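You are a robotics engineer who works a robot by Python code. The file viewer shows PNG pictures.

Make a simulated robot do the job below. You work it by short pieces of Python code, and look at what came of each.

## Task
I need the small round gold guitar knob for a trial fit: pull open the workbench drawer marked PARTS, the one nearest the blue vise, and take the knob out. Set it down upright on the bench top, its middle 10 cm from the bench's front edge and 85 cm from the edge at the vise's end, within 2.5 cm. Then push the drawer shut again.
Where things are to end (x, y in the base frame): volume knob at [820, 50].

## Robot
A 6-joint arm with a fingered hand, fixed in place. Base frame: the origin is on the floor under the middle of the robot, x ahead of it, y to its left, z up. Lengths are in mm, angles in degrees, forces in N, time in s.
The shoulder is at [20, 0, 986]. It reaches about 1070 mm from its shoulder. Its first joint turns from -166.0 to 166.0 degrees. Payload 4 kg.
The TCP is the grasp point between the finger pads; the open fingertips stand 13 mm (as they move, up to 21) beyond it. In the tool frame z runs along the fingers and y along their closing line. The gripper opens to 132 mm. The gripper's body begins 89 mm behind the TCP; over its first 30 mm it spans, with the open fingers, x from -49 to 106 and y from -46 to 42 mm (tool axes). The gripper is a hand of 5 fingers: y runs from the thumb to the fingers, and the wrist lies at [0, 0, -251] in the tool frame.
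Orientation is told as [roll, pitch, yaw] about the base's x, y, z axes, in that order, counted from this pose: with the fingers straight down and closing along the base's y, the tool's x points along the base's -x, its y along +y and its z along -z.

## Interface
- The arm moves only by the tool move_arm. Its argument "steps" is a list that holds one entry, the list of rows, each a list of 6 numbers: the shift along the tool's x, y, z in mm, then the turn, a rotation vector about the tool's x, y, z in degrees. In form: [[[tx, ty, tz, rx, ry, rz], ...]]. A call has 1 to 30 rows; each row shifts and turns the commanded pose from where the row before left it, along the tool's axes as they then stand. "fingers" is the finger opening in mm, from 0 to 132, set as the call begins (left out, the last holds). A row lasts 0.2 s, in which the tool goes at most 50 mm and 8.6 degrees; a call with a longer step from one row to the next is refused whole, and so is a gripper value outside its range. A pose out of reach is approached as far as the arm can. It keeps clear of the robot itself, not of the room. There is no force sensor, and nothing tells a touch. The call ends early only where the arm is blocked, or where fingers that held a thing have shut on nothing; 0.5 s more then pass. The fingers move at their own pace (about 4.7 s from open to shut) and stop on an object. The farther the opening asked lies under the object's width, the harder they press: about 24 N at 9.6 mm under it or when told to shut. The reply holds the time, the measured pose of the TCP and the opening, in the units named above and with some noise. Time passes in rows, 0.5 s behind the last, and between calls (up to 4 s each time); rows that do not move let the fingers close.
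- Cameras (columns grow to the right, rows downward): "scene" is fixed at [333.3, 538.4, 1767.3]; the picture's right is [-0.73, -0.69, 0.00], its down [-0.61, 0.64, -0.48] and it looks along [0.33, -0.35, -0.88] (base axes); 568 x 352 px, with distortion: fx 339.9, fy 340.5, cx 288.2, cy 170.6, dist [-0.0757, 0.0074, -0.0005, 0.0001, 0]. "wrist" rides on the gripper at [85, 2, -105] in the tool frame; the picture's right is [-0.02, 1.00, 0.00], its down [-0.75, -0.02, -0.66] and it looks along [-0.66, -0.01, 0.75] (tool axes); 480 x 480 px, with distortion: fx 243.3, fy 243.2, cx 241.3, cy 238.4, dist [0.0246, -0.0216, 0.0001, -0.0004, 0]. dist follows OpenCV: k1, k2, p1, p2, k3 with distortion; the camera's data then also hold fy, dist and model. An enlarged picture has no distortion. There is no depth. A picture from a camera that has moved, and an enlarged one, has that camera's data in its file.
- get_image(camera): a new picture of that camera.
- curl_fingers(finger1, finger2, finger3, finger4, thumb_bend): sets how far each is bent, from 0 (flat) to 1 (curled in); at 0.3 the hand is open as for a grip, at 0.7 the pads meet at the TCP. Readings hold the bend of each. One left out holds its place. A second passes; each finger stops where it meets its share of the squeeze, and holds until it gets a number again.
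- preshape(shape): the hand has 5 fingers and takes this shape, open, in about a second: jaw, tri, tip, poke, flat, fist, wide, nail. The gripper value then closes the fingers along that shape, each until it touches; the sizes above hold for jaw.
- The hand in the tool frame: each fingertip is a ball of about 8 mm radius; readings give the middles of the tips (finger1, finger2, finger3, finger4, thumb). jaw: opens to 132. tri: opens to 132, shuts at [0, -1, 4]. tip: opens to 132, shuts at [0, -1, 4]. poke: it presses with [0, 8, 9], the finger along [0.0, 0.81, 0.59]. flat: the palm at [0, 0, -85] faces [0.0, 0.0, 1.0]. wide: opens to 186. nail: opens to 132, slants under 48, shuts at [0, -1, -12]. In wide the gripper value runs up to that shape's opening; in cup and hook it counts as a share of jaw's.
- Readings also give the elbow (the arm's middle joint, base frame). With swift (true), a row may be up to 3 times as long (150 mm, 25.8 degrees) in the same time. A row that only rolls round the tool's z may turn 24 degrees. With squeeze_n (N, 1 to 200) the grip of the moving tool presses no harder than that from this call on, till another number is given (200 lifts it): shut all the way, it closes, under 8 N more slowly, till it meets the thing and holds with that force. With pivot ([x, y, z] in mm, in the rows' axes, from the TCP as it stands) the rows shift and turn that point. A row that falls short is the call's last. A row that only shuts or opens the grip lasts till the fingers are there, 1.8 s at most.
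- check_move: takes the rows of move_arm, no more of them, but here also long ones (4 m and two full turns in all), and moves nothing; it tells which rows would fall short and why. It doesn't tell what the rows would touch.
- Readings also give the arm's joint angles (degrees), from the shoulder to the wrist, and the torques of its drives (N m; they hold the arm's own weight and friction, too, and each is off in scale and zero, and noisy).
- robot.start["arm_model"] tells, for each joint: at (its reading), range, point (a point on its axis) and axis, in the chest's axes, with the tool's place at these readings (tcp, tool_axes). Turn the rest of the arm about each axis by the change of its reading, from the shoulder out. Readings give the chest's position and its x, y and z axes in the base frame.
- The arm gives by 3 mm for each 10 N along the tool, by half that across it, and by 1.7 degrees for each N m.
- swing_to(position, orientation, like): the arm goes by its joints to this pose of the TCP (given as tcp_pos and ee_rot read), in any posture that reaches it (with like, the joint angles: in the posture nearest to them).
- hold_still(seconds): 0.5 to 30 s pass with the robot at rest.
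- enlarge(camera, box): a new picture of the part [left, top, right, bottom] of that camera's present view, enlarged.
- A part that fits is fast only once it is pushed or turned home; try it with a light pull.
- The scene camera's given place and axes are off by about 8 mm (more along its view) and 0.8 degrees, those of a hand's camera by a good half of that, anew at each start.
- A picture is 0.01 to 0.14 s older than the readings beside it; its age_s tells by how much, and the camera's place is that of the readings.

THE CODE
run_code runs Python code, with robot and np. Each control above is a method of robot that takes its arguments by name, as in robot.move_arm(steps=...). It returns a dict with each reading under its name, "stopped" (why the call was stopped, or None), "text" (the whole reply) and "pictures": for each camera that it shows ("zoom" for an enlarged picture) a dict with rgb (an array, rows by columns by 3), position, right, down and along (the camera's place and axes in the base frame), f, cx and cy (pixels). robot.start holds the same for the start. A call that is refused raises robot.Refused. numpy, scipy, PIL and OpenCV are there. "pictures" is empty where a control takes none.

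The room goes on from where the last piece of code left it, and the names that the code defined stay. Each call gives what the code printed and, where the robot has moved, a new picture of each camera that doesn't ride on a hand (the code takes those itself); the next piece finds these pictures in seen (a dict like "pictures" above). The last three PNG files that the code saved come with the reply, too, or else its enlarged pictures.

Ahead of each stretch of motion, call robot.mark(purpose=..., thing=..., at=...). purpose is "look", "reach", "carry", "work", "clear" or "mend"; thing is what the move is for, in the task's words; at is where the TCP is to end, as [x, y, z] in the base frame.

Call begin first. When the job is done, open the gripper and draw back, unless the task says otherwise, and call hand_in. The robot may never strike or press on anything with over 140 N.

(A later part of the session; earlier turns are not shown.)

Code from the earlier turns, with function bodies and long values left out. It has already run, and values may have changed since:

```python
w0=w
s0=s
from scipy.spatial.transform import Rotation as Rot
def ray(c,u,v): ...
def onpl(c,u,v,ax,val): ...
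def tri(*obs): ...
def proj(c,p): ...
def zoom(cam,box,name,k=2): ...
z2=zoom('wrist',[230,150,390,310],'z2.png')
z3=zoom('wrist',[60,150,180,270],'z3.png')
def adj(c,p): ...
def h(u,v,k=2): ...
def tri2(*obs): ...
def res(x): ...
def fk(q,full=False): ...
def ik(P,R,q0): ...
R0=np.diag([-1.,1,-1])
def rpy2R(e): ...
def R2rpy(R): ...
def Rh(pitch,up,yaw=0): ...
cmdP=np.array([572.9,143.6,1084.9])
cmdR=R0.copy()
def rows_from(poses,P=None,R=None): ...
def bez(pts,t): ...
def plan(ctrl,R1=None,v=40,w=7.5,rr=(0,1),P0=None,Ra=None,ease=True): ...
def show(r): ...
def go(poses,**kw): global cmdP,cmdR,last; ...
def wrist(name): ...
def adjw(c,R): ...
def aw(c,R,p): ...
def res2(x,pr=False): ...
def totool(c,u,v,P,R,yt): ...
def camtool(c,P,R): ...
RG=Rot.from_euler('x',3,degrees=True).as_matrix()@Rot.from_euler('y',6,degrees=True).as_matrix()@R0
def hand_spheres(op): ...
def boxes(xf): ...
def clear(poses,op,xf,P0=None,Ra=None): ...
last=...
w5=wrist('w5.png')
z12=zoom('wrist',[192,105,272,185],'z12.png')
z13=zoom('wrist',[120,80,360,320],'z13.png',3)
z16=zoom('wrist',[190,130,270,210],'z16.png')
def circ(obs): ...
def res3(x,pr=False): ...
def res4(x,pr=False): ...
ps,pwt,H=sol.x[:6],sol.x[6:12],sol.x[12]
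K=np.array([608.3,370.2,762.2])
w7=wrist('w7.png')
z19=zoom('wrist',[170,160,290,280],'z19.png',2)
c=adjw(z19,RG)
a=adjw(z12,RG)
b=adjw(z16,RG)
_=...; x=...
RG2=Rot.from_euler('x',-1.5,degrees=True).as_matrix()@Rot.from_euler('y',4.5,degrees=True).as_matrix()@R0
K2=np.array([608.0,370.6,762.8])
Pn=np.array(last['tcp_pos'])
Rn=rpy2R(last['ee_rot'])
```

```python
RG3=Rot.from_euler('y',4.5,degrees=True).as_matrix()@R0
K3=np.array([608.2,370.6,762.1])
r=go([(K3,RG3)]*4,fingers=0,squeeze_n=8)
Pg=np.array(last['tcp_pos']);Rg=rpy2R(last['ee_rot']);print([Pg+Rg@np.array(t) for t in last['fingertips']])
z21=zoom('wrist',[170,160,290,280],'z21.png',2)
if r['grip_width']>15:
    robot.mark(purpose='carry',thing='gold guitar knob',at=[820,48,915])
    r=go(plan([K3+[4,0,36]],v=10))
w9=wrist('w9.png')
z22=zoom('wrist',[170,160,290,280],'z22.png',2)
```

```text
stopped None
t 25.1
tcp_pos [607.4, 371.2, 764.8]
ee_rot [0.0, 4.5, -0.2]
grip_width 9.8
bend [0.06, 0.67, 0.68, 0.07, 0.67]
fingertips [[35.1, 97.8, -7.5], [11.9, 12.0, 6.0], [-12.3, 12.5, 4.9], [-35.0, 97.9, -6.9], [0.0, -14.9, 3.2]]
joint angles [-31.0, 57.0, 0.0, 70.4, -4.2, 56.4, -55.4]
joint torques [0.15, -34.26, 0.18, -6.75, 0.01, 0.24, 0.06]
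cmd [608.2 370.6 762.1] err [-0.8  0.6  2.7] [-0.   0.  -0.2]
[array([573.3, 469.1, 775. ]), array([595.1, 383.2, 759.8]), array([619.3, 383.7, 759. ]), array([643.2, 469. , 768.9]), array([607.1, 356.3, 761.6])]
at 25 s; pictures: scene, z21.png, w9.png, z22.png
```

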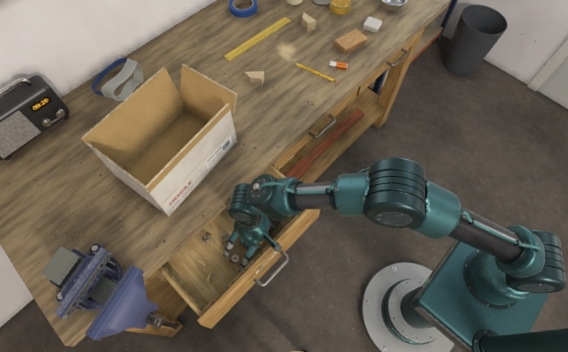

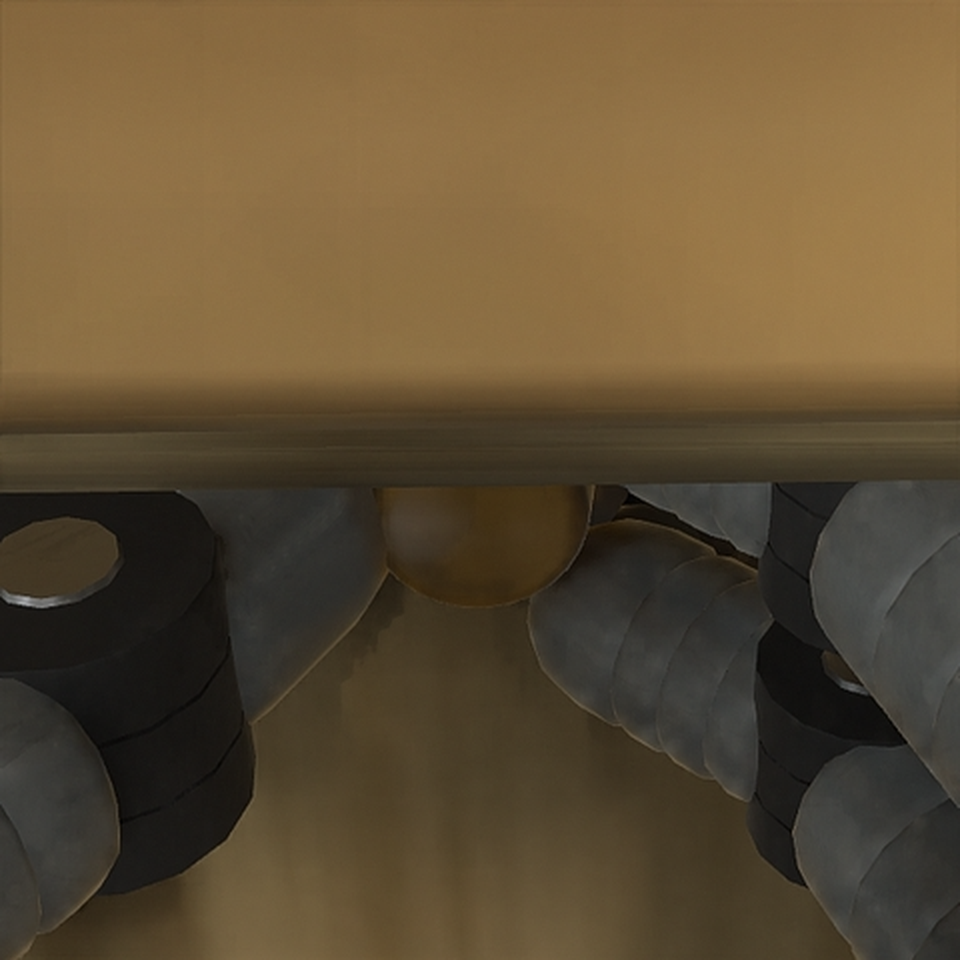

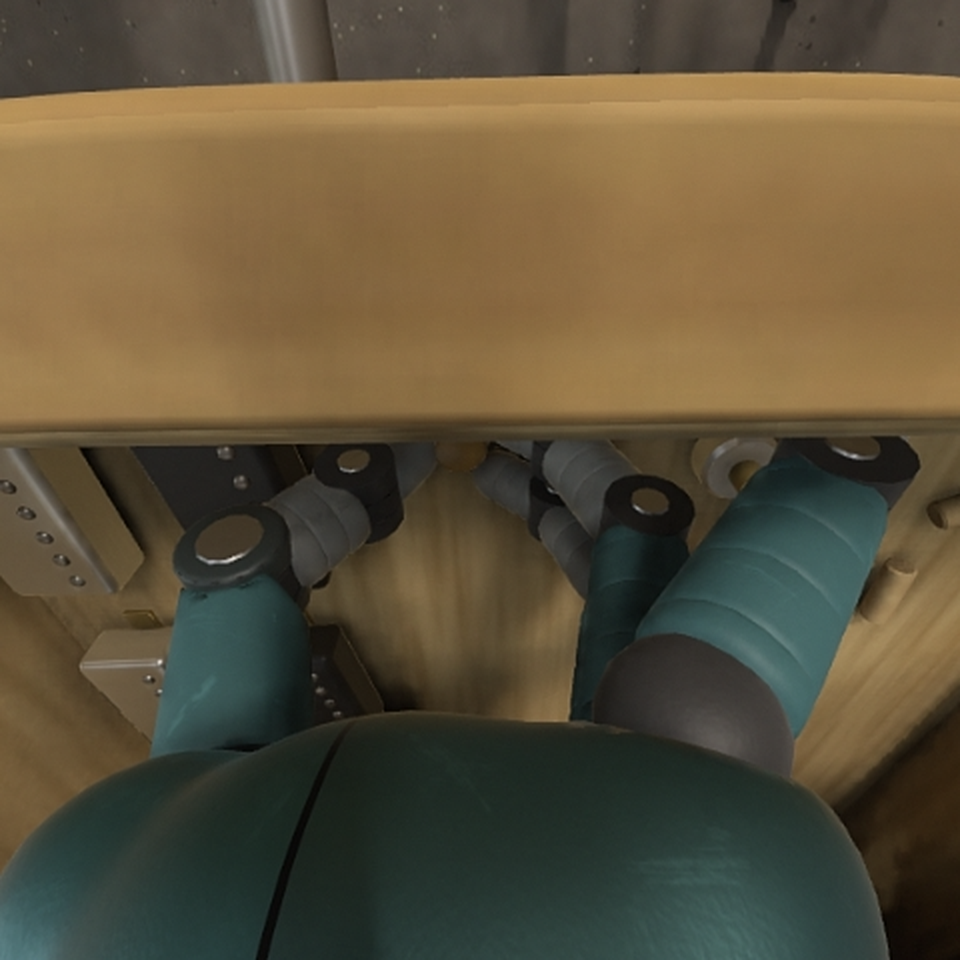

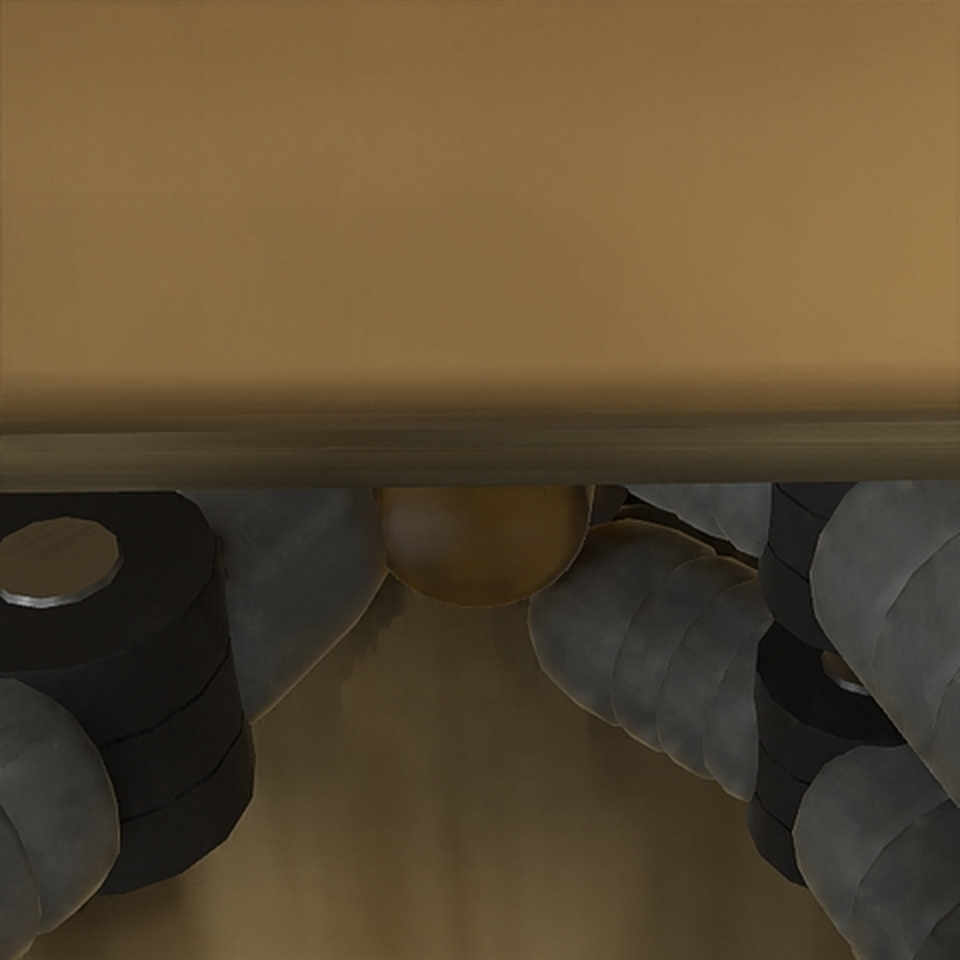

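```python
robot.mark(purpose='carry',thing='gold guitar knob',at=[820,48,917])
r=go(plan([K3+[4,0,44]],v=12))
w9=wrist('w9.png')
z22=zoom('wrist',[170,160,290,280],'z22.png',2)
```

```text
stopped None
t 26.6
tcp_pos [610.1, 370.4, 806.6]
ee_rot [-0.1, 4.6, -0.1]
grip_width 9.7
bend [0.17, 0.67, 0.67, 0.19, 0.67]
fingertips [[35.2, 86.8, 0.8], [11.9, 12.0, 6.0], [-12.3, 12.5, 4.9], [-35.4, 83.0, 2.0], [0.0, -14.9, 3.2]]
joint angles [-30.8, 54.3, 0.0, 68.8, -4.7, 60.7, -55.1]
joint torques [1.51, -37.21, -0.01, -8.25, 0.19, 0.19, -0.06]
cmd [612.2 370.6 806.1] err [-2.1 -0.2  0.5] [-0.1  0.1 -0.1]
at 27 s; pictures: scene, w9.png, z22.png
```

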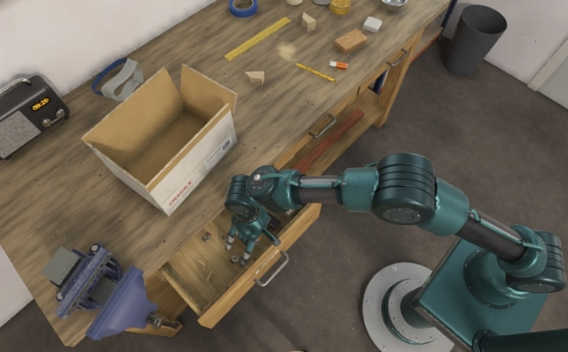

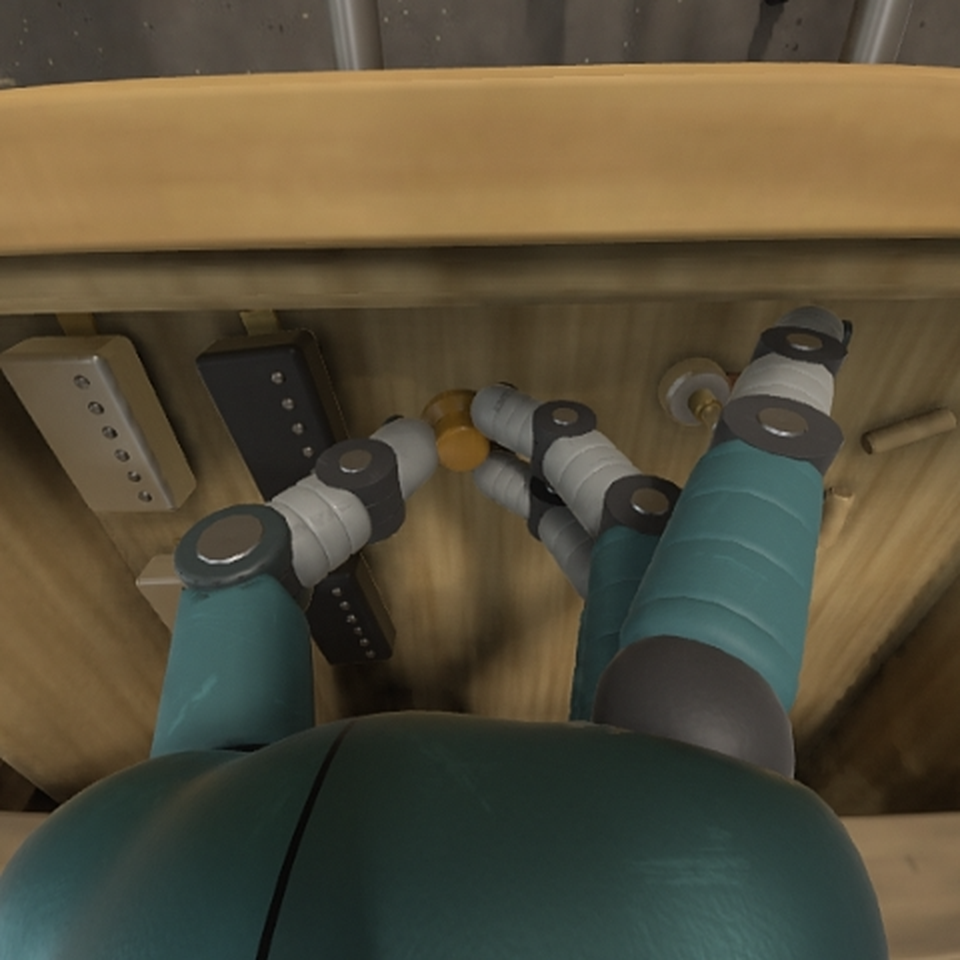

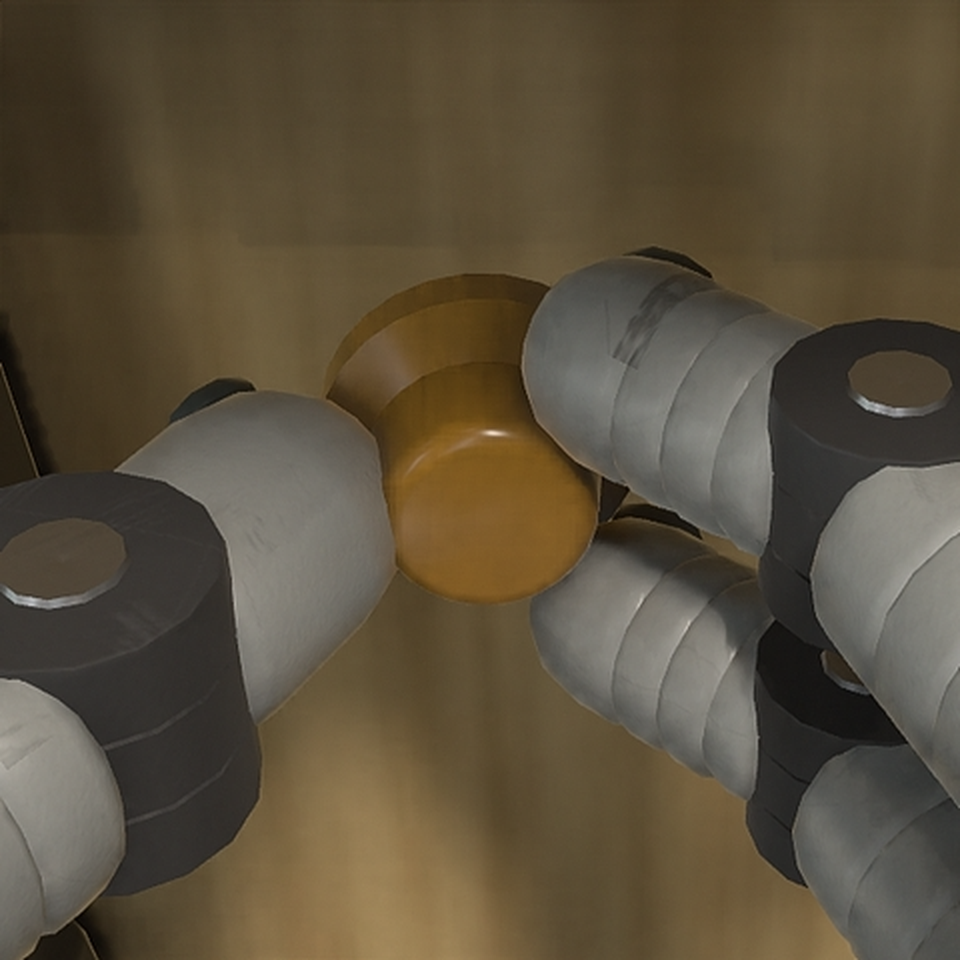

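```python
s=adj(s0,ps);c=adjw(w0,R0)
print('box bottom corners',onpl(s,*h(711,424,3),2,900),onpl(s,*h(507,648,3),2,900))
print('box top corner',tri((c,*h(574,624)),(s,*h(697,350,3))))
for X in(830,850):print('flap',onpl(s,*h(710,283,3),0,X),onpl(s,*h(684,313,3),0,X),onpl(c,*h(548,720),0,X))
print('wood offcut',onpl(s,*h(768,235,3),2,900),'pencil',onpl(adj(seen['scene'],ps),335,81,2,900))
_boxes=boxes
def boxes(xf):
    b=_boxes(xf);b['bench']=([715,-1000,858],[1450,905,901]);b['box']=([805,190,897],[1120,580,1200]);return b
_hs=hand_spheres
def hand_spheres(op):
    S=_hs(op)
    if SPARE:S=np.r_[S,[(35,100,-5,11),(-35,100,-5,11),(35,80,-40,13),(-35,80,-40,13),(0,2,8,13)]]
    return S
SPARE=True
PL=np.array([820.5,48.,917.]);PH=PL+[0,0,28]
pl=plan([[615,368,1010],[600,150,1010],[815,48,1020],PH],RG3,v=40)
print(len(pl),clear(pl,10,529));print([p for p,_ in pl])
print(robot.check_move(steps=[rows_from(pl)])['text'])
```

```text
box bottom corners [840.6 221.5 900. ] [796.8 517.4 900. ]
box top corner (array([856.2, 213.7, 977.6]), [14.9, 14.9])
flap [ 830.   198.2 1103.9] [ 830.   230.3 1092.3] [ 830.   191.6 1053.9]
flap [ 850.   184.5 1076.9] [ 850.   217.9 1064.9] [ 850.   193.8 1045.6]
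wood offcut [985.9  -0.5 900. ] pencil [ 777.8 -179.9  900. ]
15 {'front': (19.8, 0, 27), 'inner': (6.8, 0, 27), 'handle': (67.0, 0, 12), 'bench': (21.0, 0, 22), 'box': (-2.5, 12, 28), 'vise': (178.6, 0, 27)}
[array([612.4, 369.6, 824.9]), array([612.9, 362.7, 862. ]), array([614. , 348.3, 896.7]), array([617.1, 326.4, 927.1]), array([623.1, 298.6, 951.8]), array([632.7, 267.3, 970.4]), array([645.9, 234.7, 983.8]), array([662.6, 202.1, 992.7]), array([682.6, 170.5, 997.9]), array([705.5, 140.7, 999.8]), array([731. , 112.9, 998.5]), array([758.7,  87.9, 993.5]), array([787.7,  66.2, 983.3]), array([814.3,  50.6, 962.3]), array([820.5,  48. , 945. ])]
would fall short: row 13, 14 (row 13: the arm is stretched; short by 18.0 mm and 0.0 degrees; no clear posture reaches the last pose from here; it does with the tool turned by [21.0, -21.0, -2.0] degrees about the base axes)
fingertips at the last pose, as now bent (base frame): [[785.0, 134.0, 947.0], [807.0, 60.0, 940.0], [831.0, 60.0, 939.0], [854.0, 131.0, 940.0], [820.0, 33.0, 942.0]]
at 27 s; pictures: scene
```

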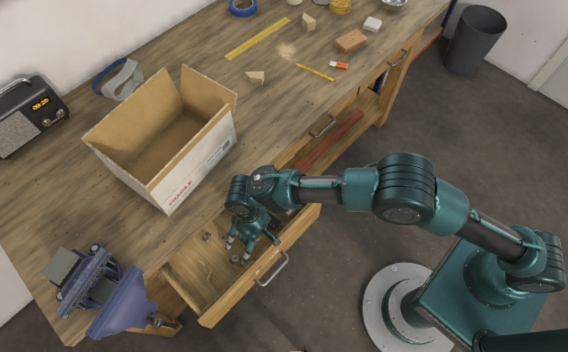

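```python
kb=RG3.T@np.array([0.1,1.2,-16.8])
RP=Rot.from_euler('y',-2.5,degrees=True).as_matrix()@Rot.from_euler('z',-95,degrees=True).as_matrix()@RG3
PL=np.array([819,50,900.5])-RP@kb;PH=PL+[-2,0,12]
pl=plan([[613,368,985],[590,250,985],[590,20,950],[790,50,975],PH],RP,v=40,w=8,rr=(.17,.9))
print(len(pl),PL,clear(pl,10,529),'\n',clear(pl[2:-2],10,529,*pl[1]))
q=last['joint angles']
for P,R in pl+[(PL,RP)]:
    q,e=ik(P,R,q);print(P,q,round(e,1),round(np.degrees(np.arccos((R@RG3.T)[2,2])),1))
print(robot.check_move(steps=[rows_from(pl+[(PL,RP)])])['text'])
```

```text
17 [817.1  50.2 917.2] {'front': (19.3, 1, 12), 'inner': (6.7, 1, 12), 'handle': (67.0, 0, 12), 'bench': (7.4, 16, 31), 'box': (36.7, 16, 20), 'vise': (178.6, 0, 27)} 
 {'front': (23.0, 0, 12), 'inner': (24.0, 0, 12), 'handle': (98.2, 0, 12), 'bench': (30.5, 12, 31), 'box': (40.7, 10, 27), 'vise': (189.5, 0, 27)}
code29:8: RuntimeWarning: invalid value encountered in arccos
  q,e=ik(P,R,q);print(P,q,round(e,1),round(np.degrees(np.arccos((R@RG3.T)[2,2])),1))
[612.2 369.7 825.5] [-30.6  53.2   0.   67.9  -5.   62.7 -55.1] 0.0 nan
[611.4 363.2 863.7] [-30.1  50.4   0.   67.3  -5.6  66.1 -54.9] 0.0 nan
[609.7 348.  898.5] [-29.   47.3   0.   67.9  -6.2  68.5 -54.4] 0.0 0.0
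[608.2 326.8 922.8] [-27.1  44.2   0.   70.2  -7.5  68.9 -47.2] 0.0 0.3
[607.5 299.8 940.4] [-24.8  41.3   0.   73.   -8.4  68.4 -40.9] 0.0 0.5
[608.7 269.6 951.9] [-22.1  38.9   0.   75.8  -9.   67.5 -35.4] 0.0 0.7
[612.1 238.2 959. ] [-19.2  37.1   0.   78.1  -9.3  66.5 -30.2] 0.0 0.9
[618.2 206.7 963. ] [-16.2  35.9   0.   79.6  -9.6  65.6 -25.3] 0.0 1.2
[627.5 175.7 964.9] [-13.2  35.5   0.   80.1  -9.9  65.  -20.3] 0.0 1.4
[640.4 146.1 965.2] [-10.2  35.8   0.   79.4 -10.3  64.7 -15.2] 0.0 1.6
[657.4 118.6 964.4] [ -7.4  36.9   0.   77.4 -10.7  65.   -9.8] 0.0 1.8
[678.8  94.3 962.8] [ -5.   39.    0.   73.8 -11.4  65.9  -3.8] 0.0 2.0
[704.3  74.6 960.4] [ -3.1  41.9   0.   68.5 -12.3  67.6   3. ] 0.0 2.1
[733.2  60.4 957.2] [ -1.7  45.8   0.   61.4 -13.7  70.1  10.9] 0.0 2.3
[764.   52.2 952.3] [ -0.7  50.8   0.   52.  -16.2  73.7  20.5] 0.0 2.5
[800.4  49.6 941.5] [  0.9  60.6   0.   33.3 -30.9  81.7  34.8] 3.6 2.5
[815.1  50.2 929.2] [  0.4  62.9   0.   30.3 -28.   81.8  32.4] 8.7 2.5
[817.1  50.2 917.2] [  0.5  64.1   0.   29.6 -27.9  81.5  32.3] 7.2 2.5
would fall short: row 16, 17 (row 16: the arm is stretched; short by 8.0 mm and 0.0 degrees; another posture of the arm reaches the last pose)
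fingertips at the last pose, as now bent (base frame): [[905.0, 78.0, 924.0], [830.0, 62.0, 913.0], [828.0, 38.0, 912.0], [896.0, 9.0, 916.0], [802.0, 52.0, 913.0]]
at 27 s; pictures: scene
```

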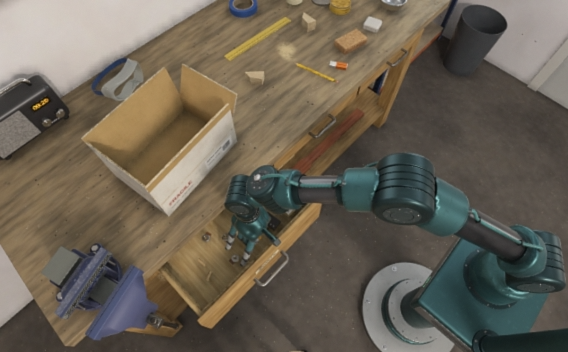

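```python
def Rplace(yaw,lx,ly):
    R=Rot.from_euler('z',yaw,degrees=True).as_matrix()@RG3
    z=-np.array([np.tan(np.radians(lx)),np.tan(np.radians(ly)),1]);z/=np.linalg.norm(z)
    ax=np.cross(R[:,2],z);return Rot.from_rotvec(ax/np.linalg.norm(ax)*np.arcsin(np.linalg.norm(ax))).as_matrix()@R
for yaw in(-100,-125):
  for lx,ly in((-3.5,-1),(-4,-2),(-4.5,-2),(-5,-3),(-4.5,-1)):
    R=Rplace(yaw,lx,ly);P=np.array([818,50,900.5])-R@kb
    q,e=ik(P,R,[-3,60,0,30,0,80,30]);q2,e2=ik(P+[-3,0,15],R,q)
    print(yaw,lx,ly,q,round(e,1),q2,round(e2,1),round(np.degrees(np.arccos((R@RG3.T)[2,2])),1))
```

```text
-100 -3.5 -1 [-2.8 62.9  0.  31.8 -5.7 81.7 18.7] 0.0 [-2.7 62.1  0.  31.1 -7.  83.2 19.8] 0.0 4.4
-100 -4 -2 [ -1.9  62.3   0.   33.  -11.2  80.4  23.2] 0.0 [ -1.7  61.7   0.   32.  -13.6  82.   25.3] 0.0 4.0
-100 -4.5 -2 [-2.1 61.5  0.  35.  -9.5 78.8 21.6] 0.0 [ -2.   60.7   0.   34.3 -11.   80.3  23. ] 0.0 4.4
-100 -5 -3 [ -1.4  61.    0.   36.1 -13.4  77.5  24.7] 0.0 [ -1.2  60.3   0.   35.3 -15.4  79.   26.5] 0.0 4.4
-100 -4.5 -1 [-3.1 61.3  0.  35.4 -3.9 78.8 17.1] 0.0 [-3.  60.4  0.  34.9 -4.4 80.1 17.6] 0.0 5.0
-125 -3.5 -1 [-2.8 63.2  0.  31.1 -6.  82.1 43.9] 0.0 [-2.7 62.4  0.  30.4 -7.5 83.6 45.2] 0.0 2.8
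-125 -4 -2 [ -1.9  62.7   0.   32.3 -11.7  80.7  48.5] 0.0 [ -1.6  62.1   0.   31.2 -14.5  82.4  51.1] 0.0 2.2
-125 -4.5 -2 [-2.1 61.7  0.  34.4 -9.8 79.1 46.8] 0.0 [ -1.9  61.    0.   33.6 -11.4  80.6  48.3] 0.0 2.5
-125 -5 -3 [ -1.3  61.3   0.   35.5 -13.8  77.8  50. ] 0.0 [ -1.1  60.6   0.   34.6 -15.9  79.4  52. ] 0.0 2.5
-125 -4.5 -1 [-3.1 61.5  0.  34.8 -4.  79.1 42.1] 0.0 [-3.  60.7  0.  34.3 -4.6 80.5 42.7] 0.0 3.3
at 27 s; pictures: none, as the robot has not moved
```

```python
RP=Rplace(-115,-4.3,-1.8)
PL=np.array([819,50,900.5])-RP@kb;PH=PL+[-1,0,11]
pl=plan([[615,368,985],[590,250,985],[590,20,950],[790,50,975],PH],RP,v=40,w=8.3,rr=(.17,.95))
c1=clear(pl[2:-2],10,529,*pl[1]);ck=robot.check_move(steps=[rows_from(pl+[(PL,RP)])])['text']
print(len(pl),PL,clear(pl,10,529),'\n',c1,'\n',ck)
assert min(v[0] for v in c1.values())>15 and ck.startswith('every row')
robot.mark(purpose='carry',thing='gold guitar knob',at=PL.round().tolist())
r=go(pl)
w10=wrist('w10.png')
z23=zoom('wrist',[170,140,310,280],'z23.png',2)
z24=zoom('scene',[215,70,375,170],'z24.png',2)
```

```text
18 [817.3  51.3 917.2] {'front': (19.6, 1, 27), 'inner': (6.7, 0, 27), 'handle': (67.0, 0, 12), 'bench': (6.3, 17, 31), 'box': (35.8, 16, 20), 'vise': (178.6, 0, 27)} 
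 {'front': (24.1, 0, 12), 'inner': (25.4, 0, 12), 'handle': (99.5, 0, 12), 'bench': (28.7, 13, 31), 'box': (36.2, 13, 20), 'vise': (189.8, 0, 27)} 
 every row is in reach
fingertips at the last pose, as now bent (base frame): [[909.0, 47.0, 924.0], [833.0, 58.0, 912.0], [823.0, 36.0, 912.0], [877.0, -15.0, 917.0], [803.0, 58.0, 913.0]]
stopped None
t 30.8
tcp_pos [816.0, 53.3, 928.5]
ee_rot [2.9, 3.3, -115.0]
grip_width 9.1
bend [0.16, 0.67, 0.68, 0.19, 0.67]
fingertips [[35.3, 87.4, -0.3], [11.9, 12.0, 6.0], [-12.3, 12.5, 4.9], [-35.4, 83.0, 2.0], [0.0, -14.9, 3.2]]
joint angles [-2.1, 62.3, 0.0, 31.4, -11.3, 82.1, 38.5]
joint torques [0.66, -39.61, 0.58, -9.84, 0.26, 0.04, 0.0]
cmd [816.3  51.3 928.2] err [-0.3  2.   0.3] [-0.   0.3  0. ]
at 31 s; pictures: scene, w10.png, z23.png, z24.png
```

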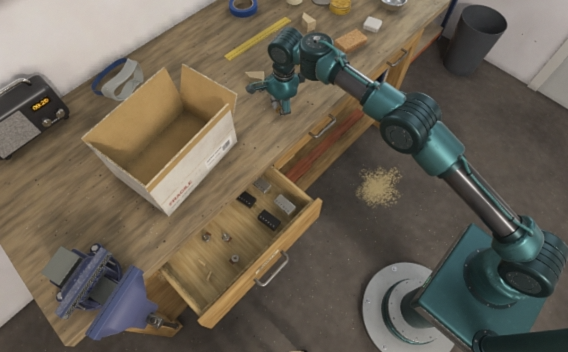

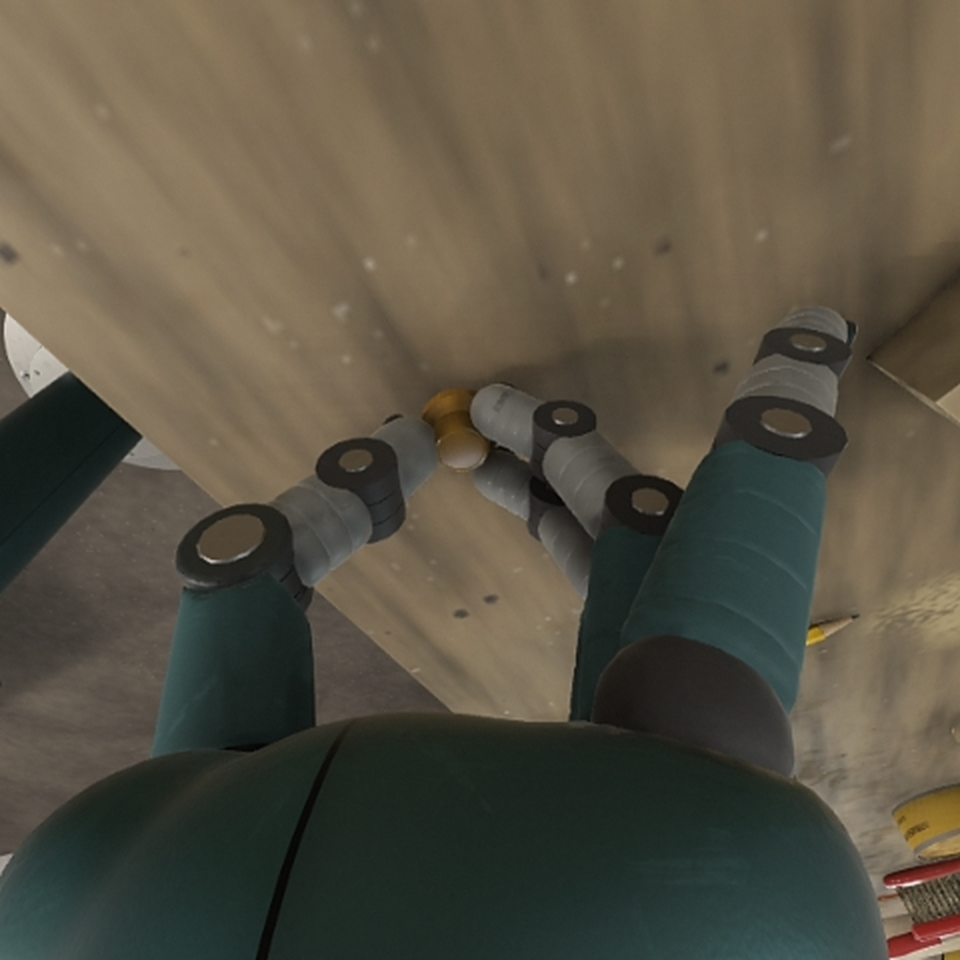

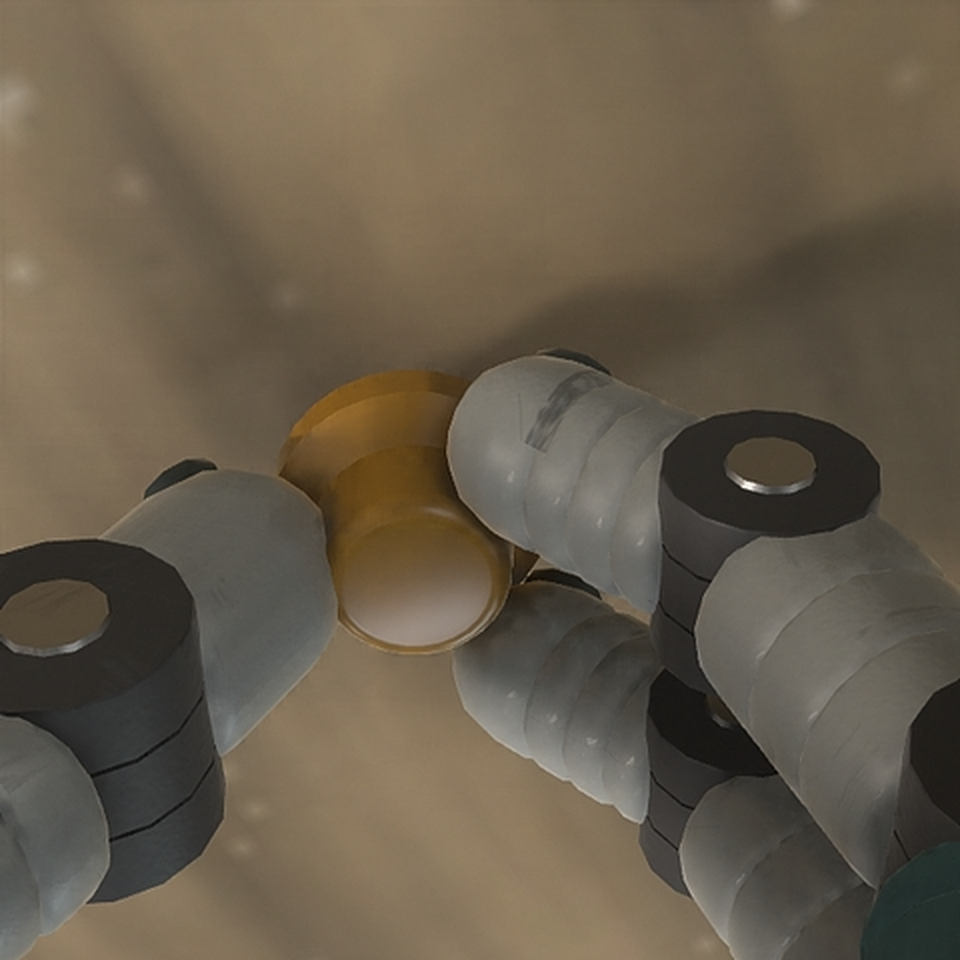

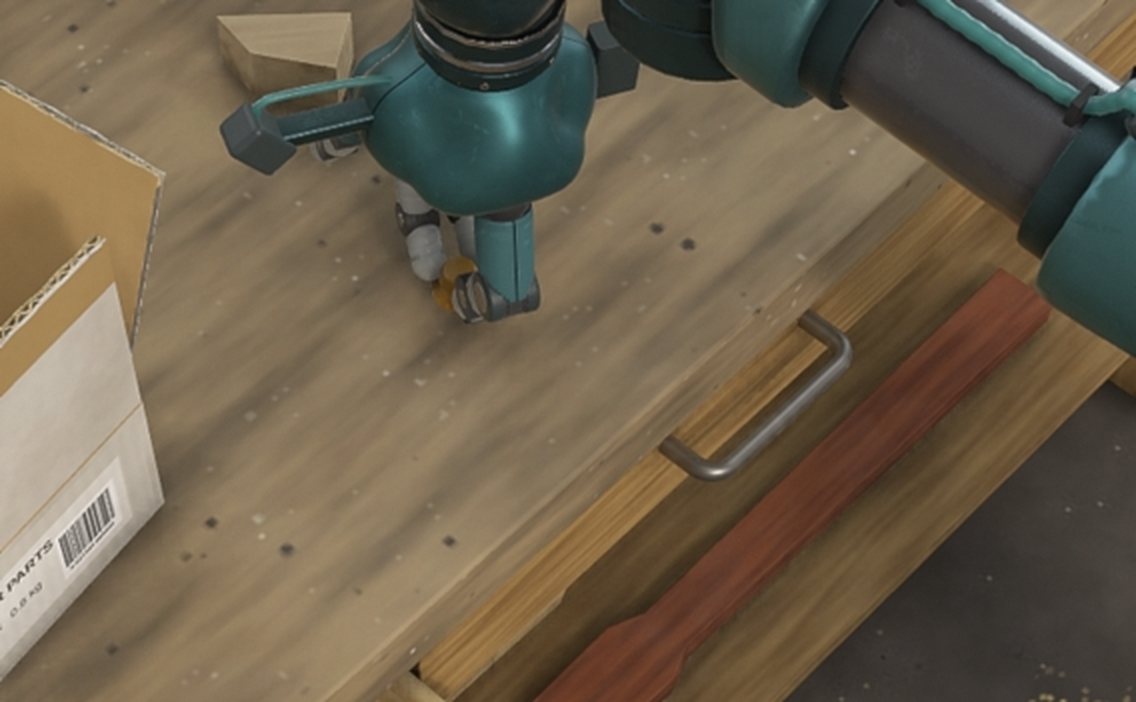

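```python
c=adjw(w10,RP);s=adj(z24,ps)
for a,b in(((461,614),(688,244)),((491,600),(657,228)),((369,264),(386,373)),((8,253),(449,541)),((663,247),(322,243)),((721,368),(376,180))):
    print(tri((c,*h(*a)),(s,*h(*b))))
print(tri((c,*h(461,614)),(adjw(z3,R0),*h(517,795))),tri((c,*h(491,600)),(adjw(z3,R0),*h(557,853))),tri((c,*h(8,253)),(adjw(z2,R0),*h(73,498))))
print('edge',onpl(c,*h(72,372),2,900),onpl(c,*h(400,668),2,900))
```

```text
(array([765.7, -46. , 901.2]), [1.2, 1.2])
(array([782.7, -43.2, 901.4]), [1.1, 1.1])
(array([816.2, 104.4, 902.5]), [0.2, 0.2])
(array([733.4, 148.9, 900.3]), [0.2, 0.2])
(array([887.2,  74.8, 908.6]), [0.2, 0.2])
(array([895.6,  31.4, 908.3]), [0.9, 0.9])
(array([765.2, -46.4, 900.5]), [0.8, 0.8]) (array([782.3, -43.4, 900.8]), [0.7, 0.7]) (array([733. , 149. , 899.9]), [0.2, 0.2])
edge [717.9 118.2 900. ] [716.1 -70.2 900. ]
at 31 s; pictures: none, as the robot has not moved
```

```python
PL2=np.array([817.3,50.2,916.6])
robot.mark(purpose='carry',thing='gold guitar knob',at=PL2.round().tolist())
P0=cmdP.copy()
r=go([(P0+(PL2-P0)*t,RP) for t in(.45,.8,1)])
robot.mark(purpose='clear',thing='gold guitar knob',at=[800,52,945])
r=go([(PL2+[0,0,1],RP),(PL2+[0,0,2],RP),(PL2+[0,0,3],RP)] if False else [(cmdP,cmdR)],fingers=32)
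w11=wrist('w11.png')
z25=zoom('wrist',[170,140,310,280],'z25.png',2)
```

```text
stopped None
t 31.8
tcp_pos [815.8, 51.3, 916.8]
ee_rot [2.9, 3.3, -115.0]
grip_width 9.1
bend [0.16, 0.67, 0.68, 0.19, 0.67]
fingertips [[35.3, 87.4, -0.3], [11.9, 12.0, 6.0], [-12.3, 12.5, 4.9], [-35.4, 83.0, 2.0], [0.0, -14.9, 3.2]]
joint angles [-2.1, 62.2, 0.0, 33.4, -9.4, 80.1, 36.5]
joint torques [0.06, -39.89, 0.35, -8.92, 0.35, -0.12, -0.09]
cmd [817.3  50.2 916.6] err [-1.5  1.1  0.2] [-0.   0.3  0. ]
stopped None
t 33.5
tcp_pos [816.0, 51.3, 917.3]
ee_rot [2.9, 3.3, -114.9]
grip_width 34.2
bend [0.01, 0.61, 0.6, 0.06, 0.59]
fingertips [[34.6, 103.3, -11.5], [11.3, 24.3, 4.8], [-12.1, 23.5, 5.0], [-34.9, 97.7, -7.0], [0.5, -27.7, 3.2]]
joint angles [-2.2, 62.2, 0.0, 33.3, -9.3, 80.2, 36.4]
joint torques [0.16, -39.46, 0.36, -9.54, 0.15, 0.06, -0.04]
cmd [817.3  50.2 916.6] err [-1.3  1.1  0.7] [-0.   0.3  0.1]
at 34 s; pictures: scene, w11.png, z25.png
```

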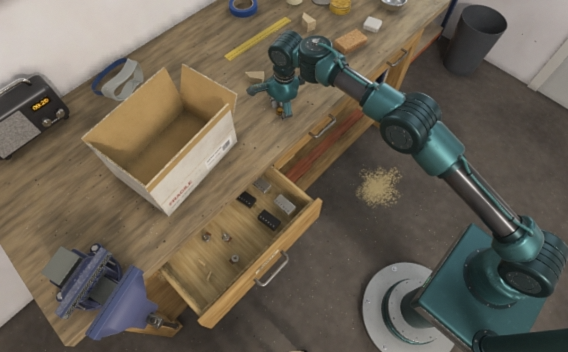

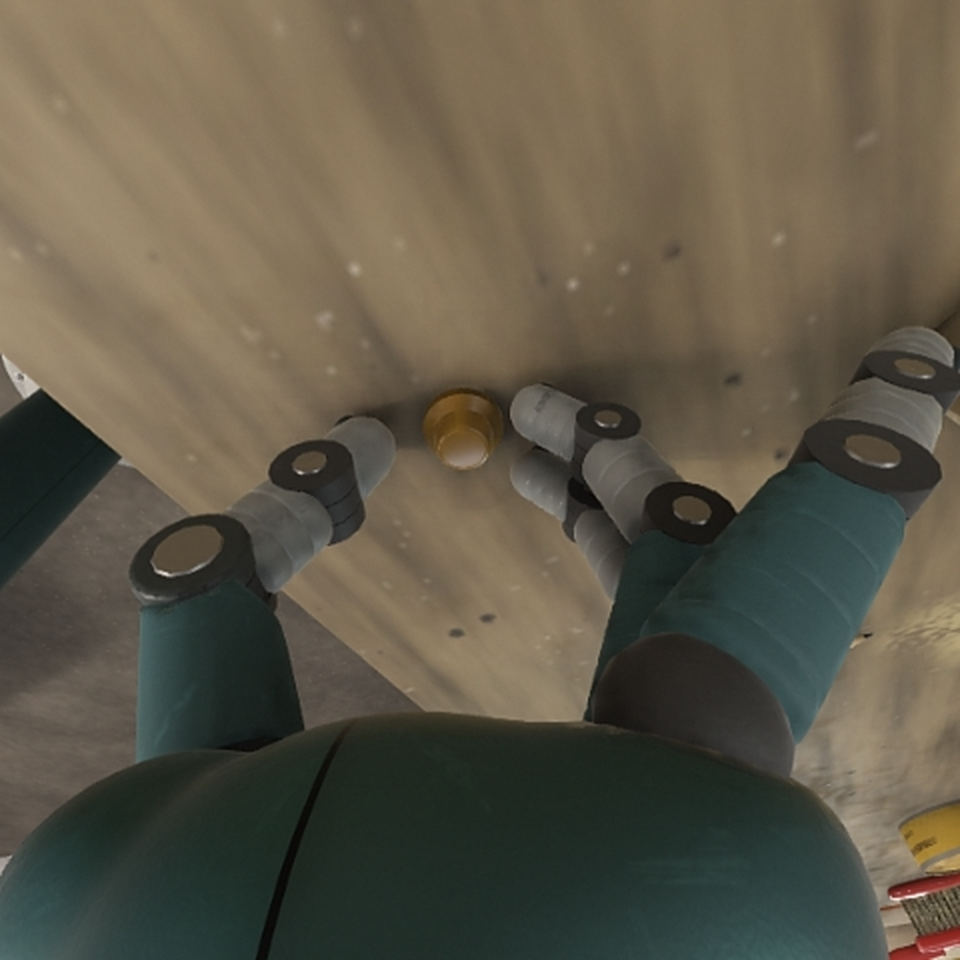

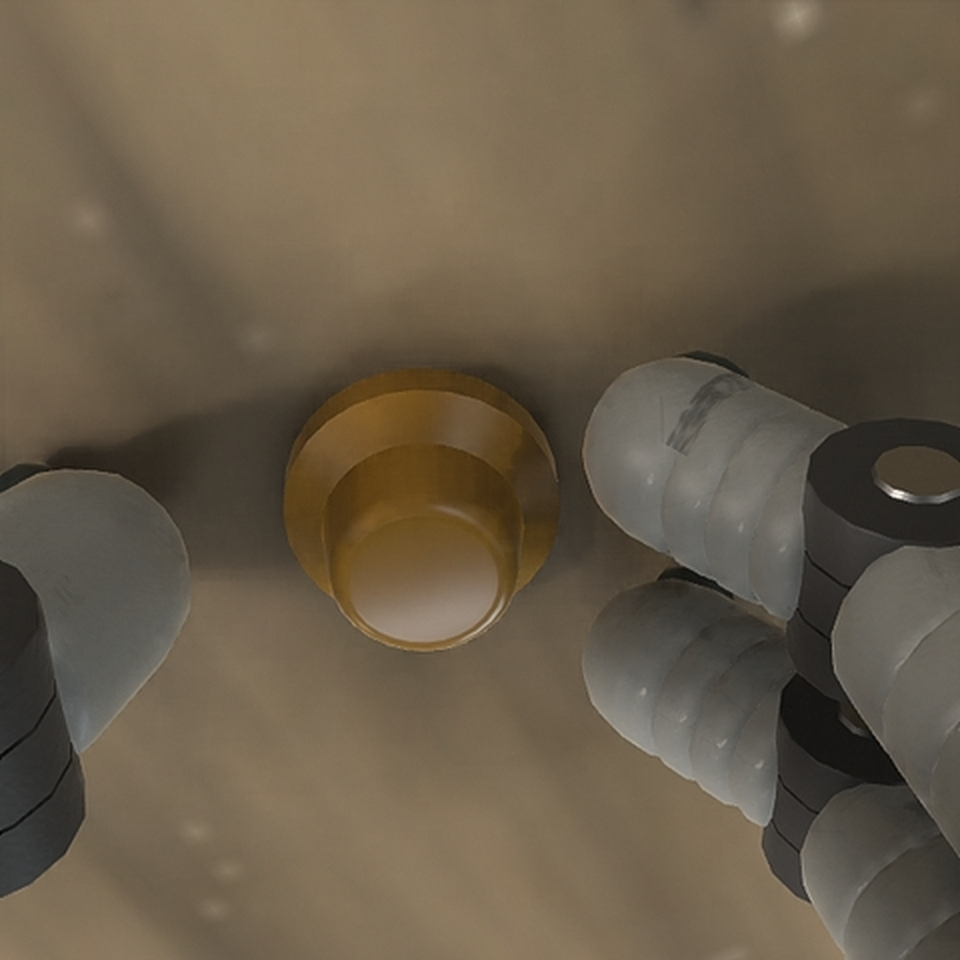

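```python
c=adjw(z25,RP);print('knob',onpl(c,*h(421,505),2,903.3),onpl(c,*h(423,588),2,915))
RU=Rh(16,1);PP=np.array([455,409,783.])
Ry=lambda a:Rot.from_euler('y',a,degrees=True).as_matrix()
l1=(cmdP+[-1,0,11],Ry(-.8)@RP);l2=(cmdP+[-4,0,32],Ry(-2.5)@RP)
SPARE=True
def hand_spheres(op):
    S=_hs(op)
    return np.r_[S,[(35,100,-5,11),(-35,100,-5,11),(35,80,-40,13),(-35,80,-40,13)]]
_b2=boxes
def boxes(xf):
    b=_b2(xf);b['knob']=([805,37,900],[831,63,916]);b['side']=([xf,185,727],[750,635,835]);return b
pl=[l1,l2]+plan([[790,50,1000],[560,40,990],[420,330,940],[420,409,800],PP],RU,P0=l2[0],Ra=l2[1],v=45,w=8)
print(len(pl),clear(pl[2:],33,528,*pl[1]))
q=last['joint angles']
for P,R in pl+[(np.array([x,409,783.]),RU) for x in(500,600,715)]:
    q,e=ik(P,R,q);print(P,q,round(e,1))
print(robot.check_move(steps=[rows_from(pl+[(np.array([715,409,783.]),RU)])])['text'])
```

```text
knob [819.6  48.8 903.3] [819.2  47.9 915. ]
18 {'front': (45.8, 15, 27), 'inner': (68.4, 15, 27), 'handle': (16.5, 15, 0), 'bench': (35.4, 0, 16), 'box': (34.7, 1, 20), 'vise': (220.1, 15, 27), 'knob': (23.6, 0, 4), 'side': (51.4, 15, 0)}
[816.3  50.2 927.6] [-2.2 60.8  0.  34.9 -8.5 79.1 35.7] 0.0
[813.3  50.2 948.6] [-2.4 57.7  0.  38.3 -6.8 77.1 34.2] 0.0
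[798.1  50.5 962.6] [-3.2 51.7  0.  48.8 -2.3 70.4 29.8] 0.0
[758.3  56.4 974. ] [-4.8 41.6  0.  67.8  1.5 57.2 26.4] 0.0
[718.3  68.6 977. ] [-7.1 34.   0.  82.5  3.9 45.7 25.3] 0.0
[679.9  85.7 975.8] [-10.1  28.2   0.   94.6   6.3  35.3  25.6] 0.0
[643.7 106.6 971.6] [-14.2  23.6   0.  104.8   9.1  25.6  26.9] 0.0
[609.8 130.6 964.9] [-19.3  20.5   0.  113.5  12.7  16.4  29.5] 0.0
[578.4 157.  956.1] [-25.6  18.8   0.  120.8  17.3   8.   33.6] 0.0
[549.5 185.6 945.2] [-32.9  18.8   0.  126.8  23.2   0.3  39.5] 0.0
[523.2 215.7 932.3] [-41.2  20.7   0.  131.3  30.3  -6.1  47.3] 0.0
[499.6 247.1 917.3] [-49.7  24.5   0.  134.3  38.4 -10.8  56.5] 0.0
[478.9 279.3 900. ] [-57.7  30.1   0.  135.7  46.7 -13.6  66.3] 0.0
[461.6 312.  880.1] [-64.7  36.8   0.  135.3  54.4 -14.6  75.3] 0.0
[448.2 344.5 857.1] [-70.3  44.2   0.  133.1  61.1 -14.4  82.4] 0.0
[440.5 375.7 830.1] [-74.1  52.    0.  129.   66.9 -13.8  87.1] 0.0
[443.1 402.5 798.2] [-75.9  60.1   0.  123.2  72.  -14.   89.5] 0.0
[455. 409. 783.] [-75.   63.8   0.  120.2  74.5 -15.5  89.8] 0.0
[500. 409. 783.] [-69.5  63.8   0.  116.1  72.9 -19.6  84. ] 0.0
[600. 409. 783.] [-58.7  64.3   0.  104.7  66.  -26.   68.9] 0.0
[715. 409. 783.] [-48.5  66.8   0.   88.1  54.2 -27.4  49.8] 0.0
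every row is in reach
fingertips at the last pose, as now bent (base frame): [[731.0, 444.0, 885.0], [725.0, 421.0, 805.0], [725.0, 397.0, 805.0], [733.0, 374.0, 880.0], [709.0, 409.0, 755.0]]
at 34 s; pictures: scene
```

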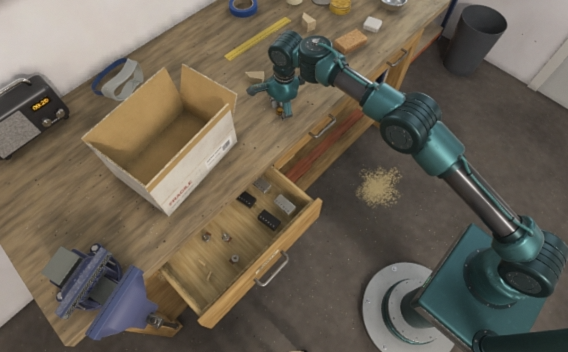

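```python
pl2=[l1,l2]+plan([[785,50,1000],[610,80,990],[450,380,970],[415,409,810],PP],RU,P0=l2[0],Ra=l2[1],v=45,w=8)
cl=clear(pl2[2:],33,528,*pl2[1]);ck=robot.check_move(steps=[rows_from(pl2)])['text'];print(cl,ck)
if min(v[0] for v in cl.values())>15 and cl['box'][0]>30 and cl['front'][0]>25 and ck.startswith('every row'):pl=pl2;print('direct')
robot.mark(purpose='reach',thing='front of the PARTS drawer',at=PP.tolist())
r=go(pl)
if not r['stopped']:
    r=robot.preshape(shape='flat');show(r);last=r
w12=wrist('w12.png')
z26=zoom('scene',[160,170,330,320],'z26.png')
```

```text
{'front': (45.6, 9, 16), 'inner': (67.7, 9, 16), 'handle': (16.5, 14, 0), 'bench': (35.6, 0, 16), 'box': (29.4, 1, 20), 'vise': (220.1, 14, 27), 'knob': (23.8, 0, 4), 'side': (51.4, 14, 0)} every row is in reach
fingertips at the last pose, as now bent (base frame): [[471.0, 444.0, 885.0], [465.0, 421.0, 805.0], [465.0, 397.0, 805.0], [473.0, 374.0, 880.0], [449.0, 409.0, 755.0]]
stopped None
t 37.7
tcp_pos [453.3, 411.7, 782.6]
ee_rot [73.8, -0.3, -89.7]
grip_width 33.3
bend [0.01, 0.61, 0.6, 0.01, 0.6]
fingertips [[34.7, 102.3, -12.4], [11.3, 24.3, 4.8], [-12.1, 23.5, 5.0], [-35.2, 102.9, -11.7], [0.0, -27.6, 2.7]]
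joint angles [-75.2, 63.6, 0.0, 120.1, 74.3, -15.3, 89.1]
joint torques [0.48, -31.52, -0.08, -0.72, 2.88, 0.04, 0.06]
cmd [455. 409. 783.] err [-1.7  2.7 -0.4] [-0.3  0.2  0.3]
stopped None
t 38.6
tcp_pos [453.3, 411.5, 782.7]
ee_rot [73.7, -0.2, -89.6]
grip_width 0.1
bend [0.62, 0.57, 0.57, 0.62, 0.26]
fingertips [[35.1, 13.4, 14.5], [12.2, 22.6, 15.1], [-11.3, 23.4, 16.2], [-35.3, 14.4, 15.4], [-0.2, 19.3, 2.5]]
joint angles [-75.2, 63.6, 0.0, 120.2, 74.2, -15.5, 89.2]
joint torques [-0.07, -31.43, 0.17, -0.62, 2.92, 0.07, 0.03]
at 39 s; pictures: scene, w12.png, z26.png
```

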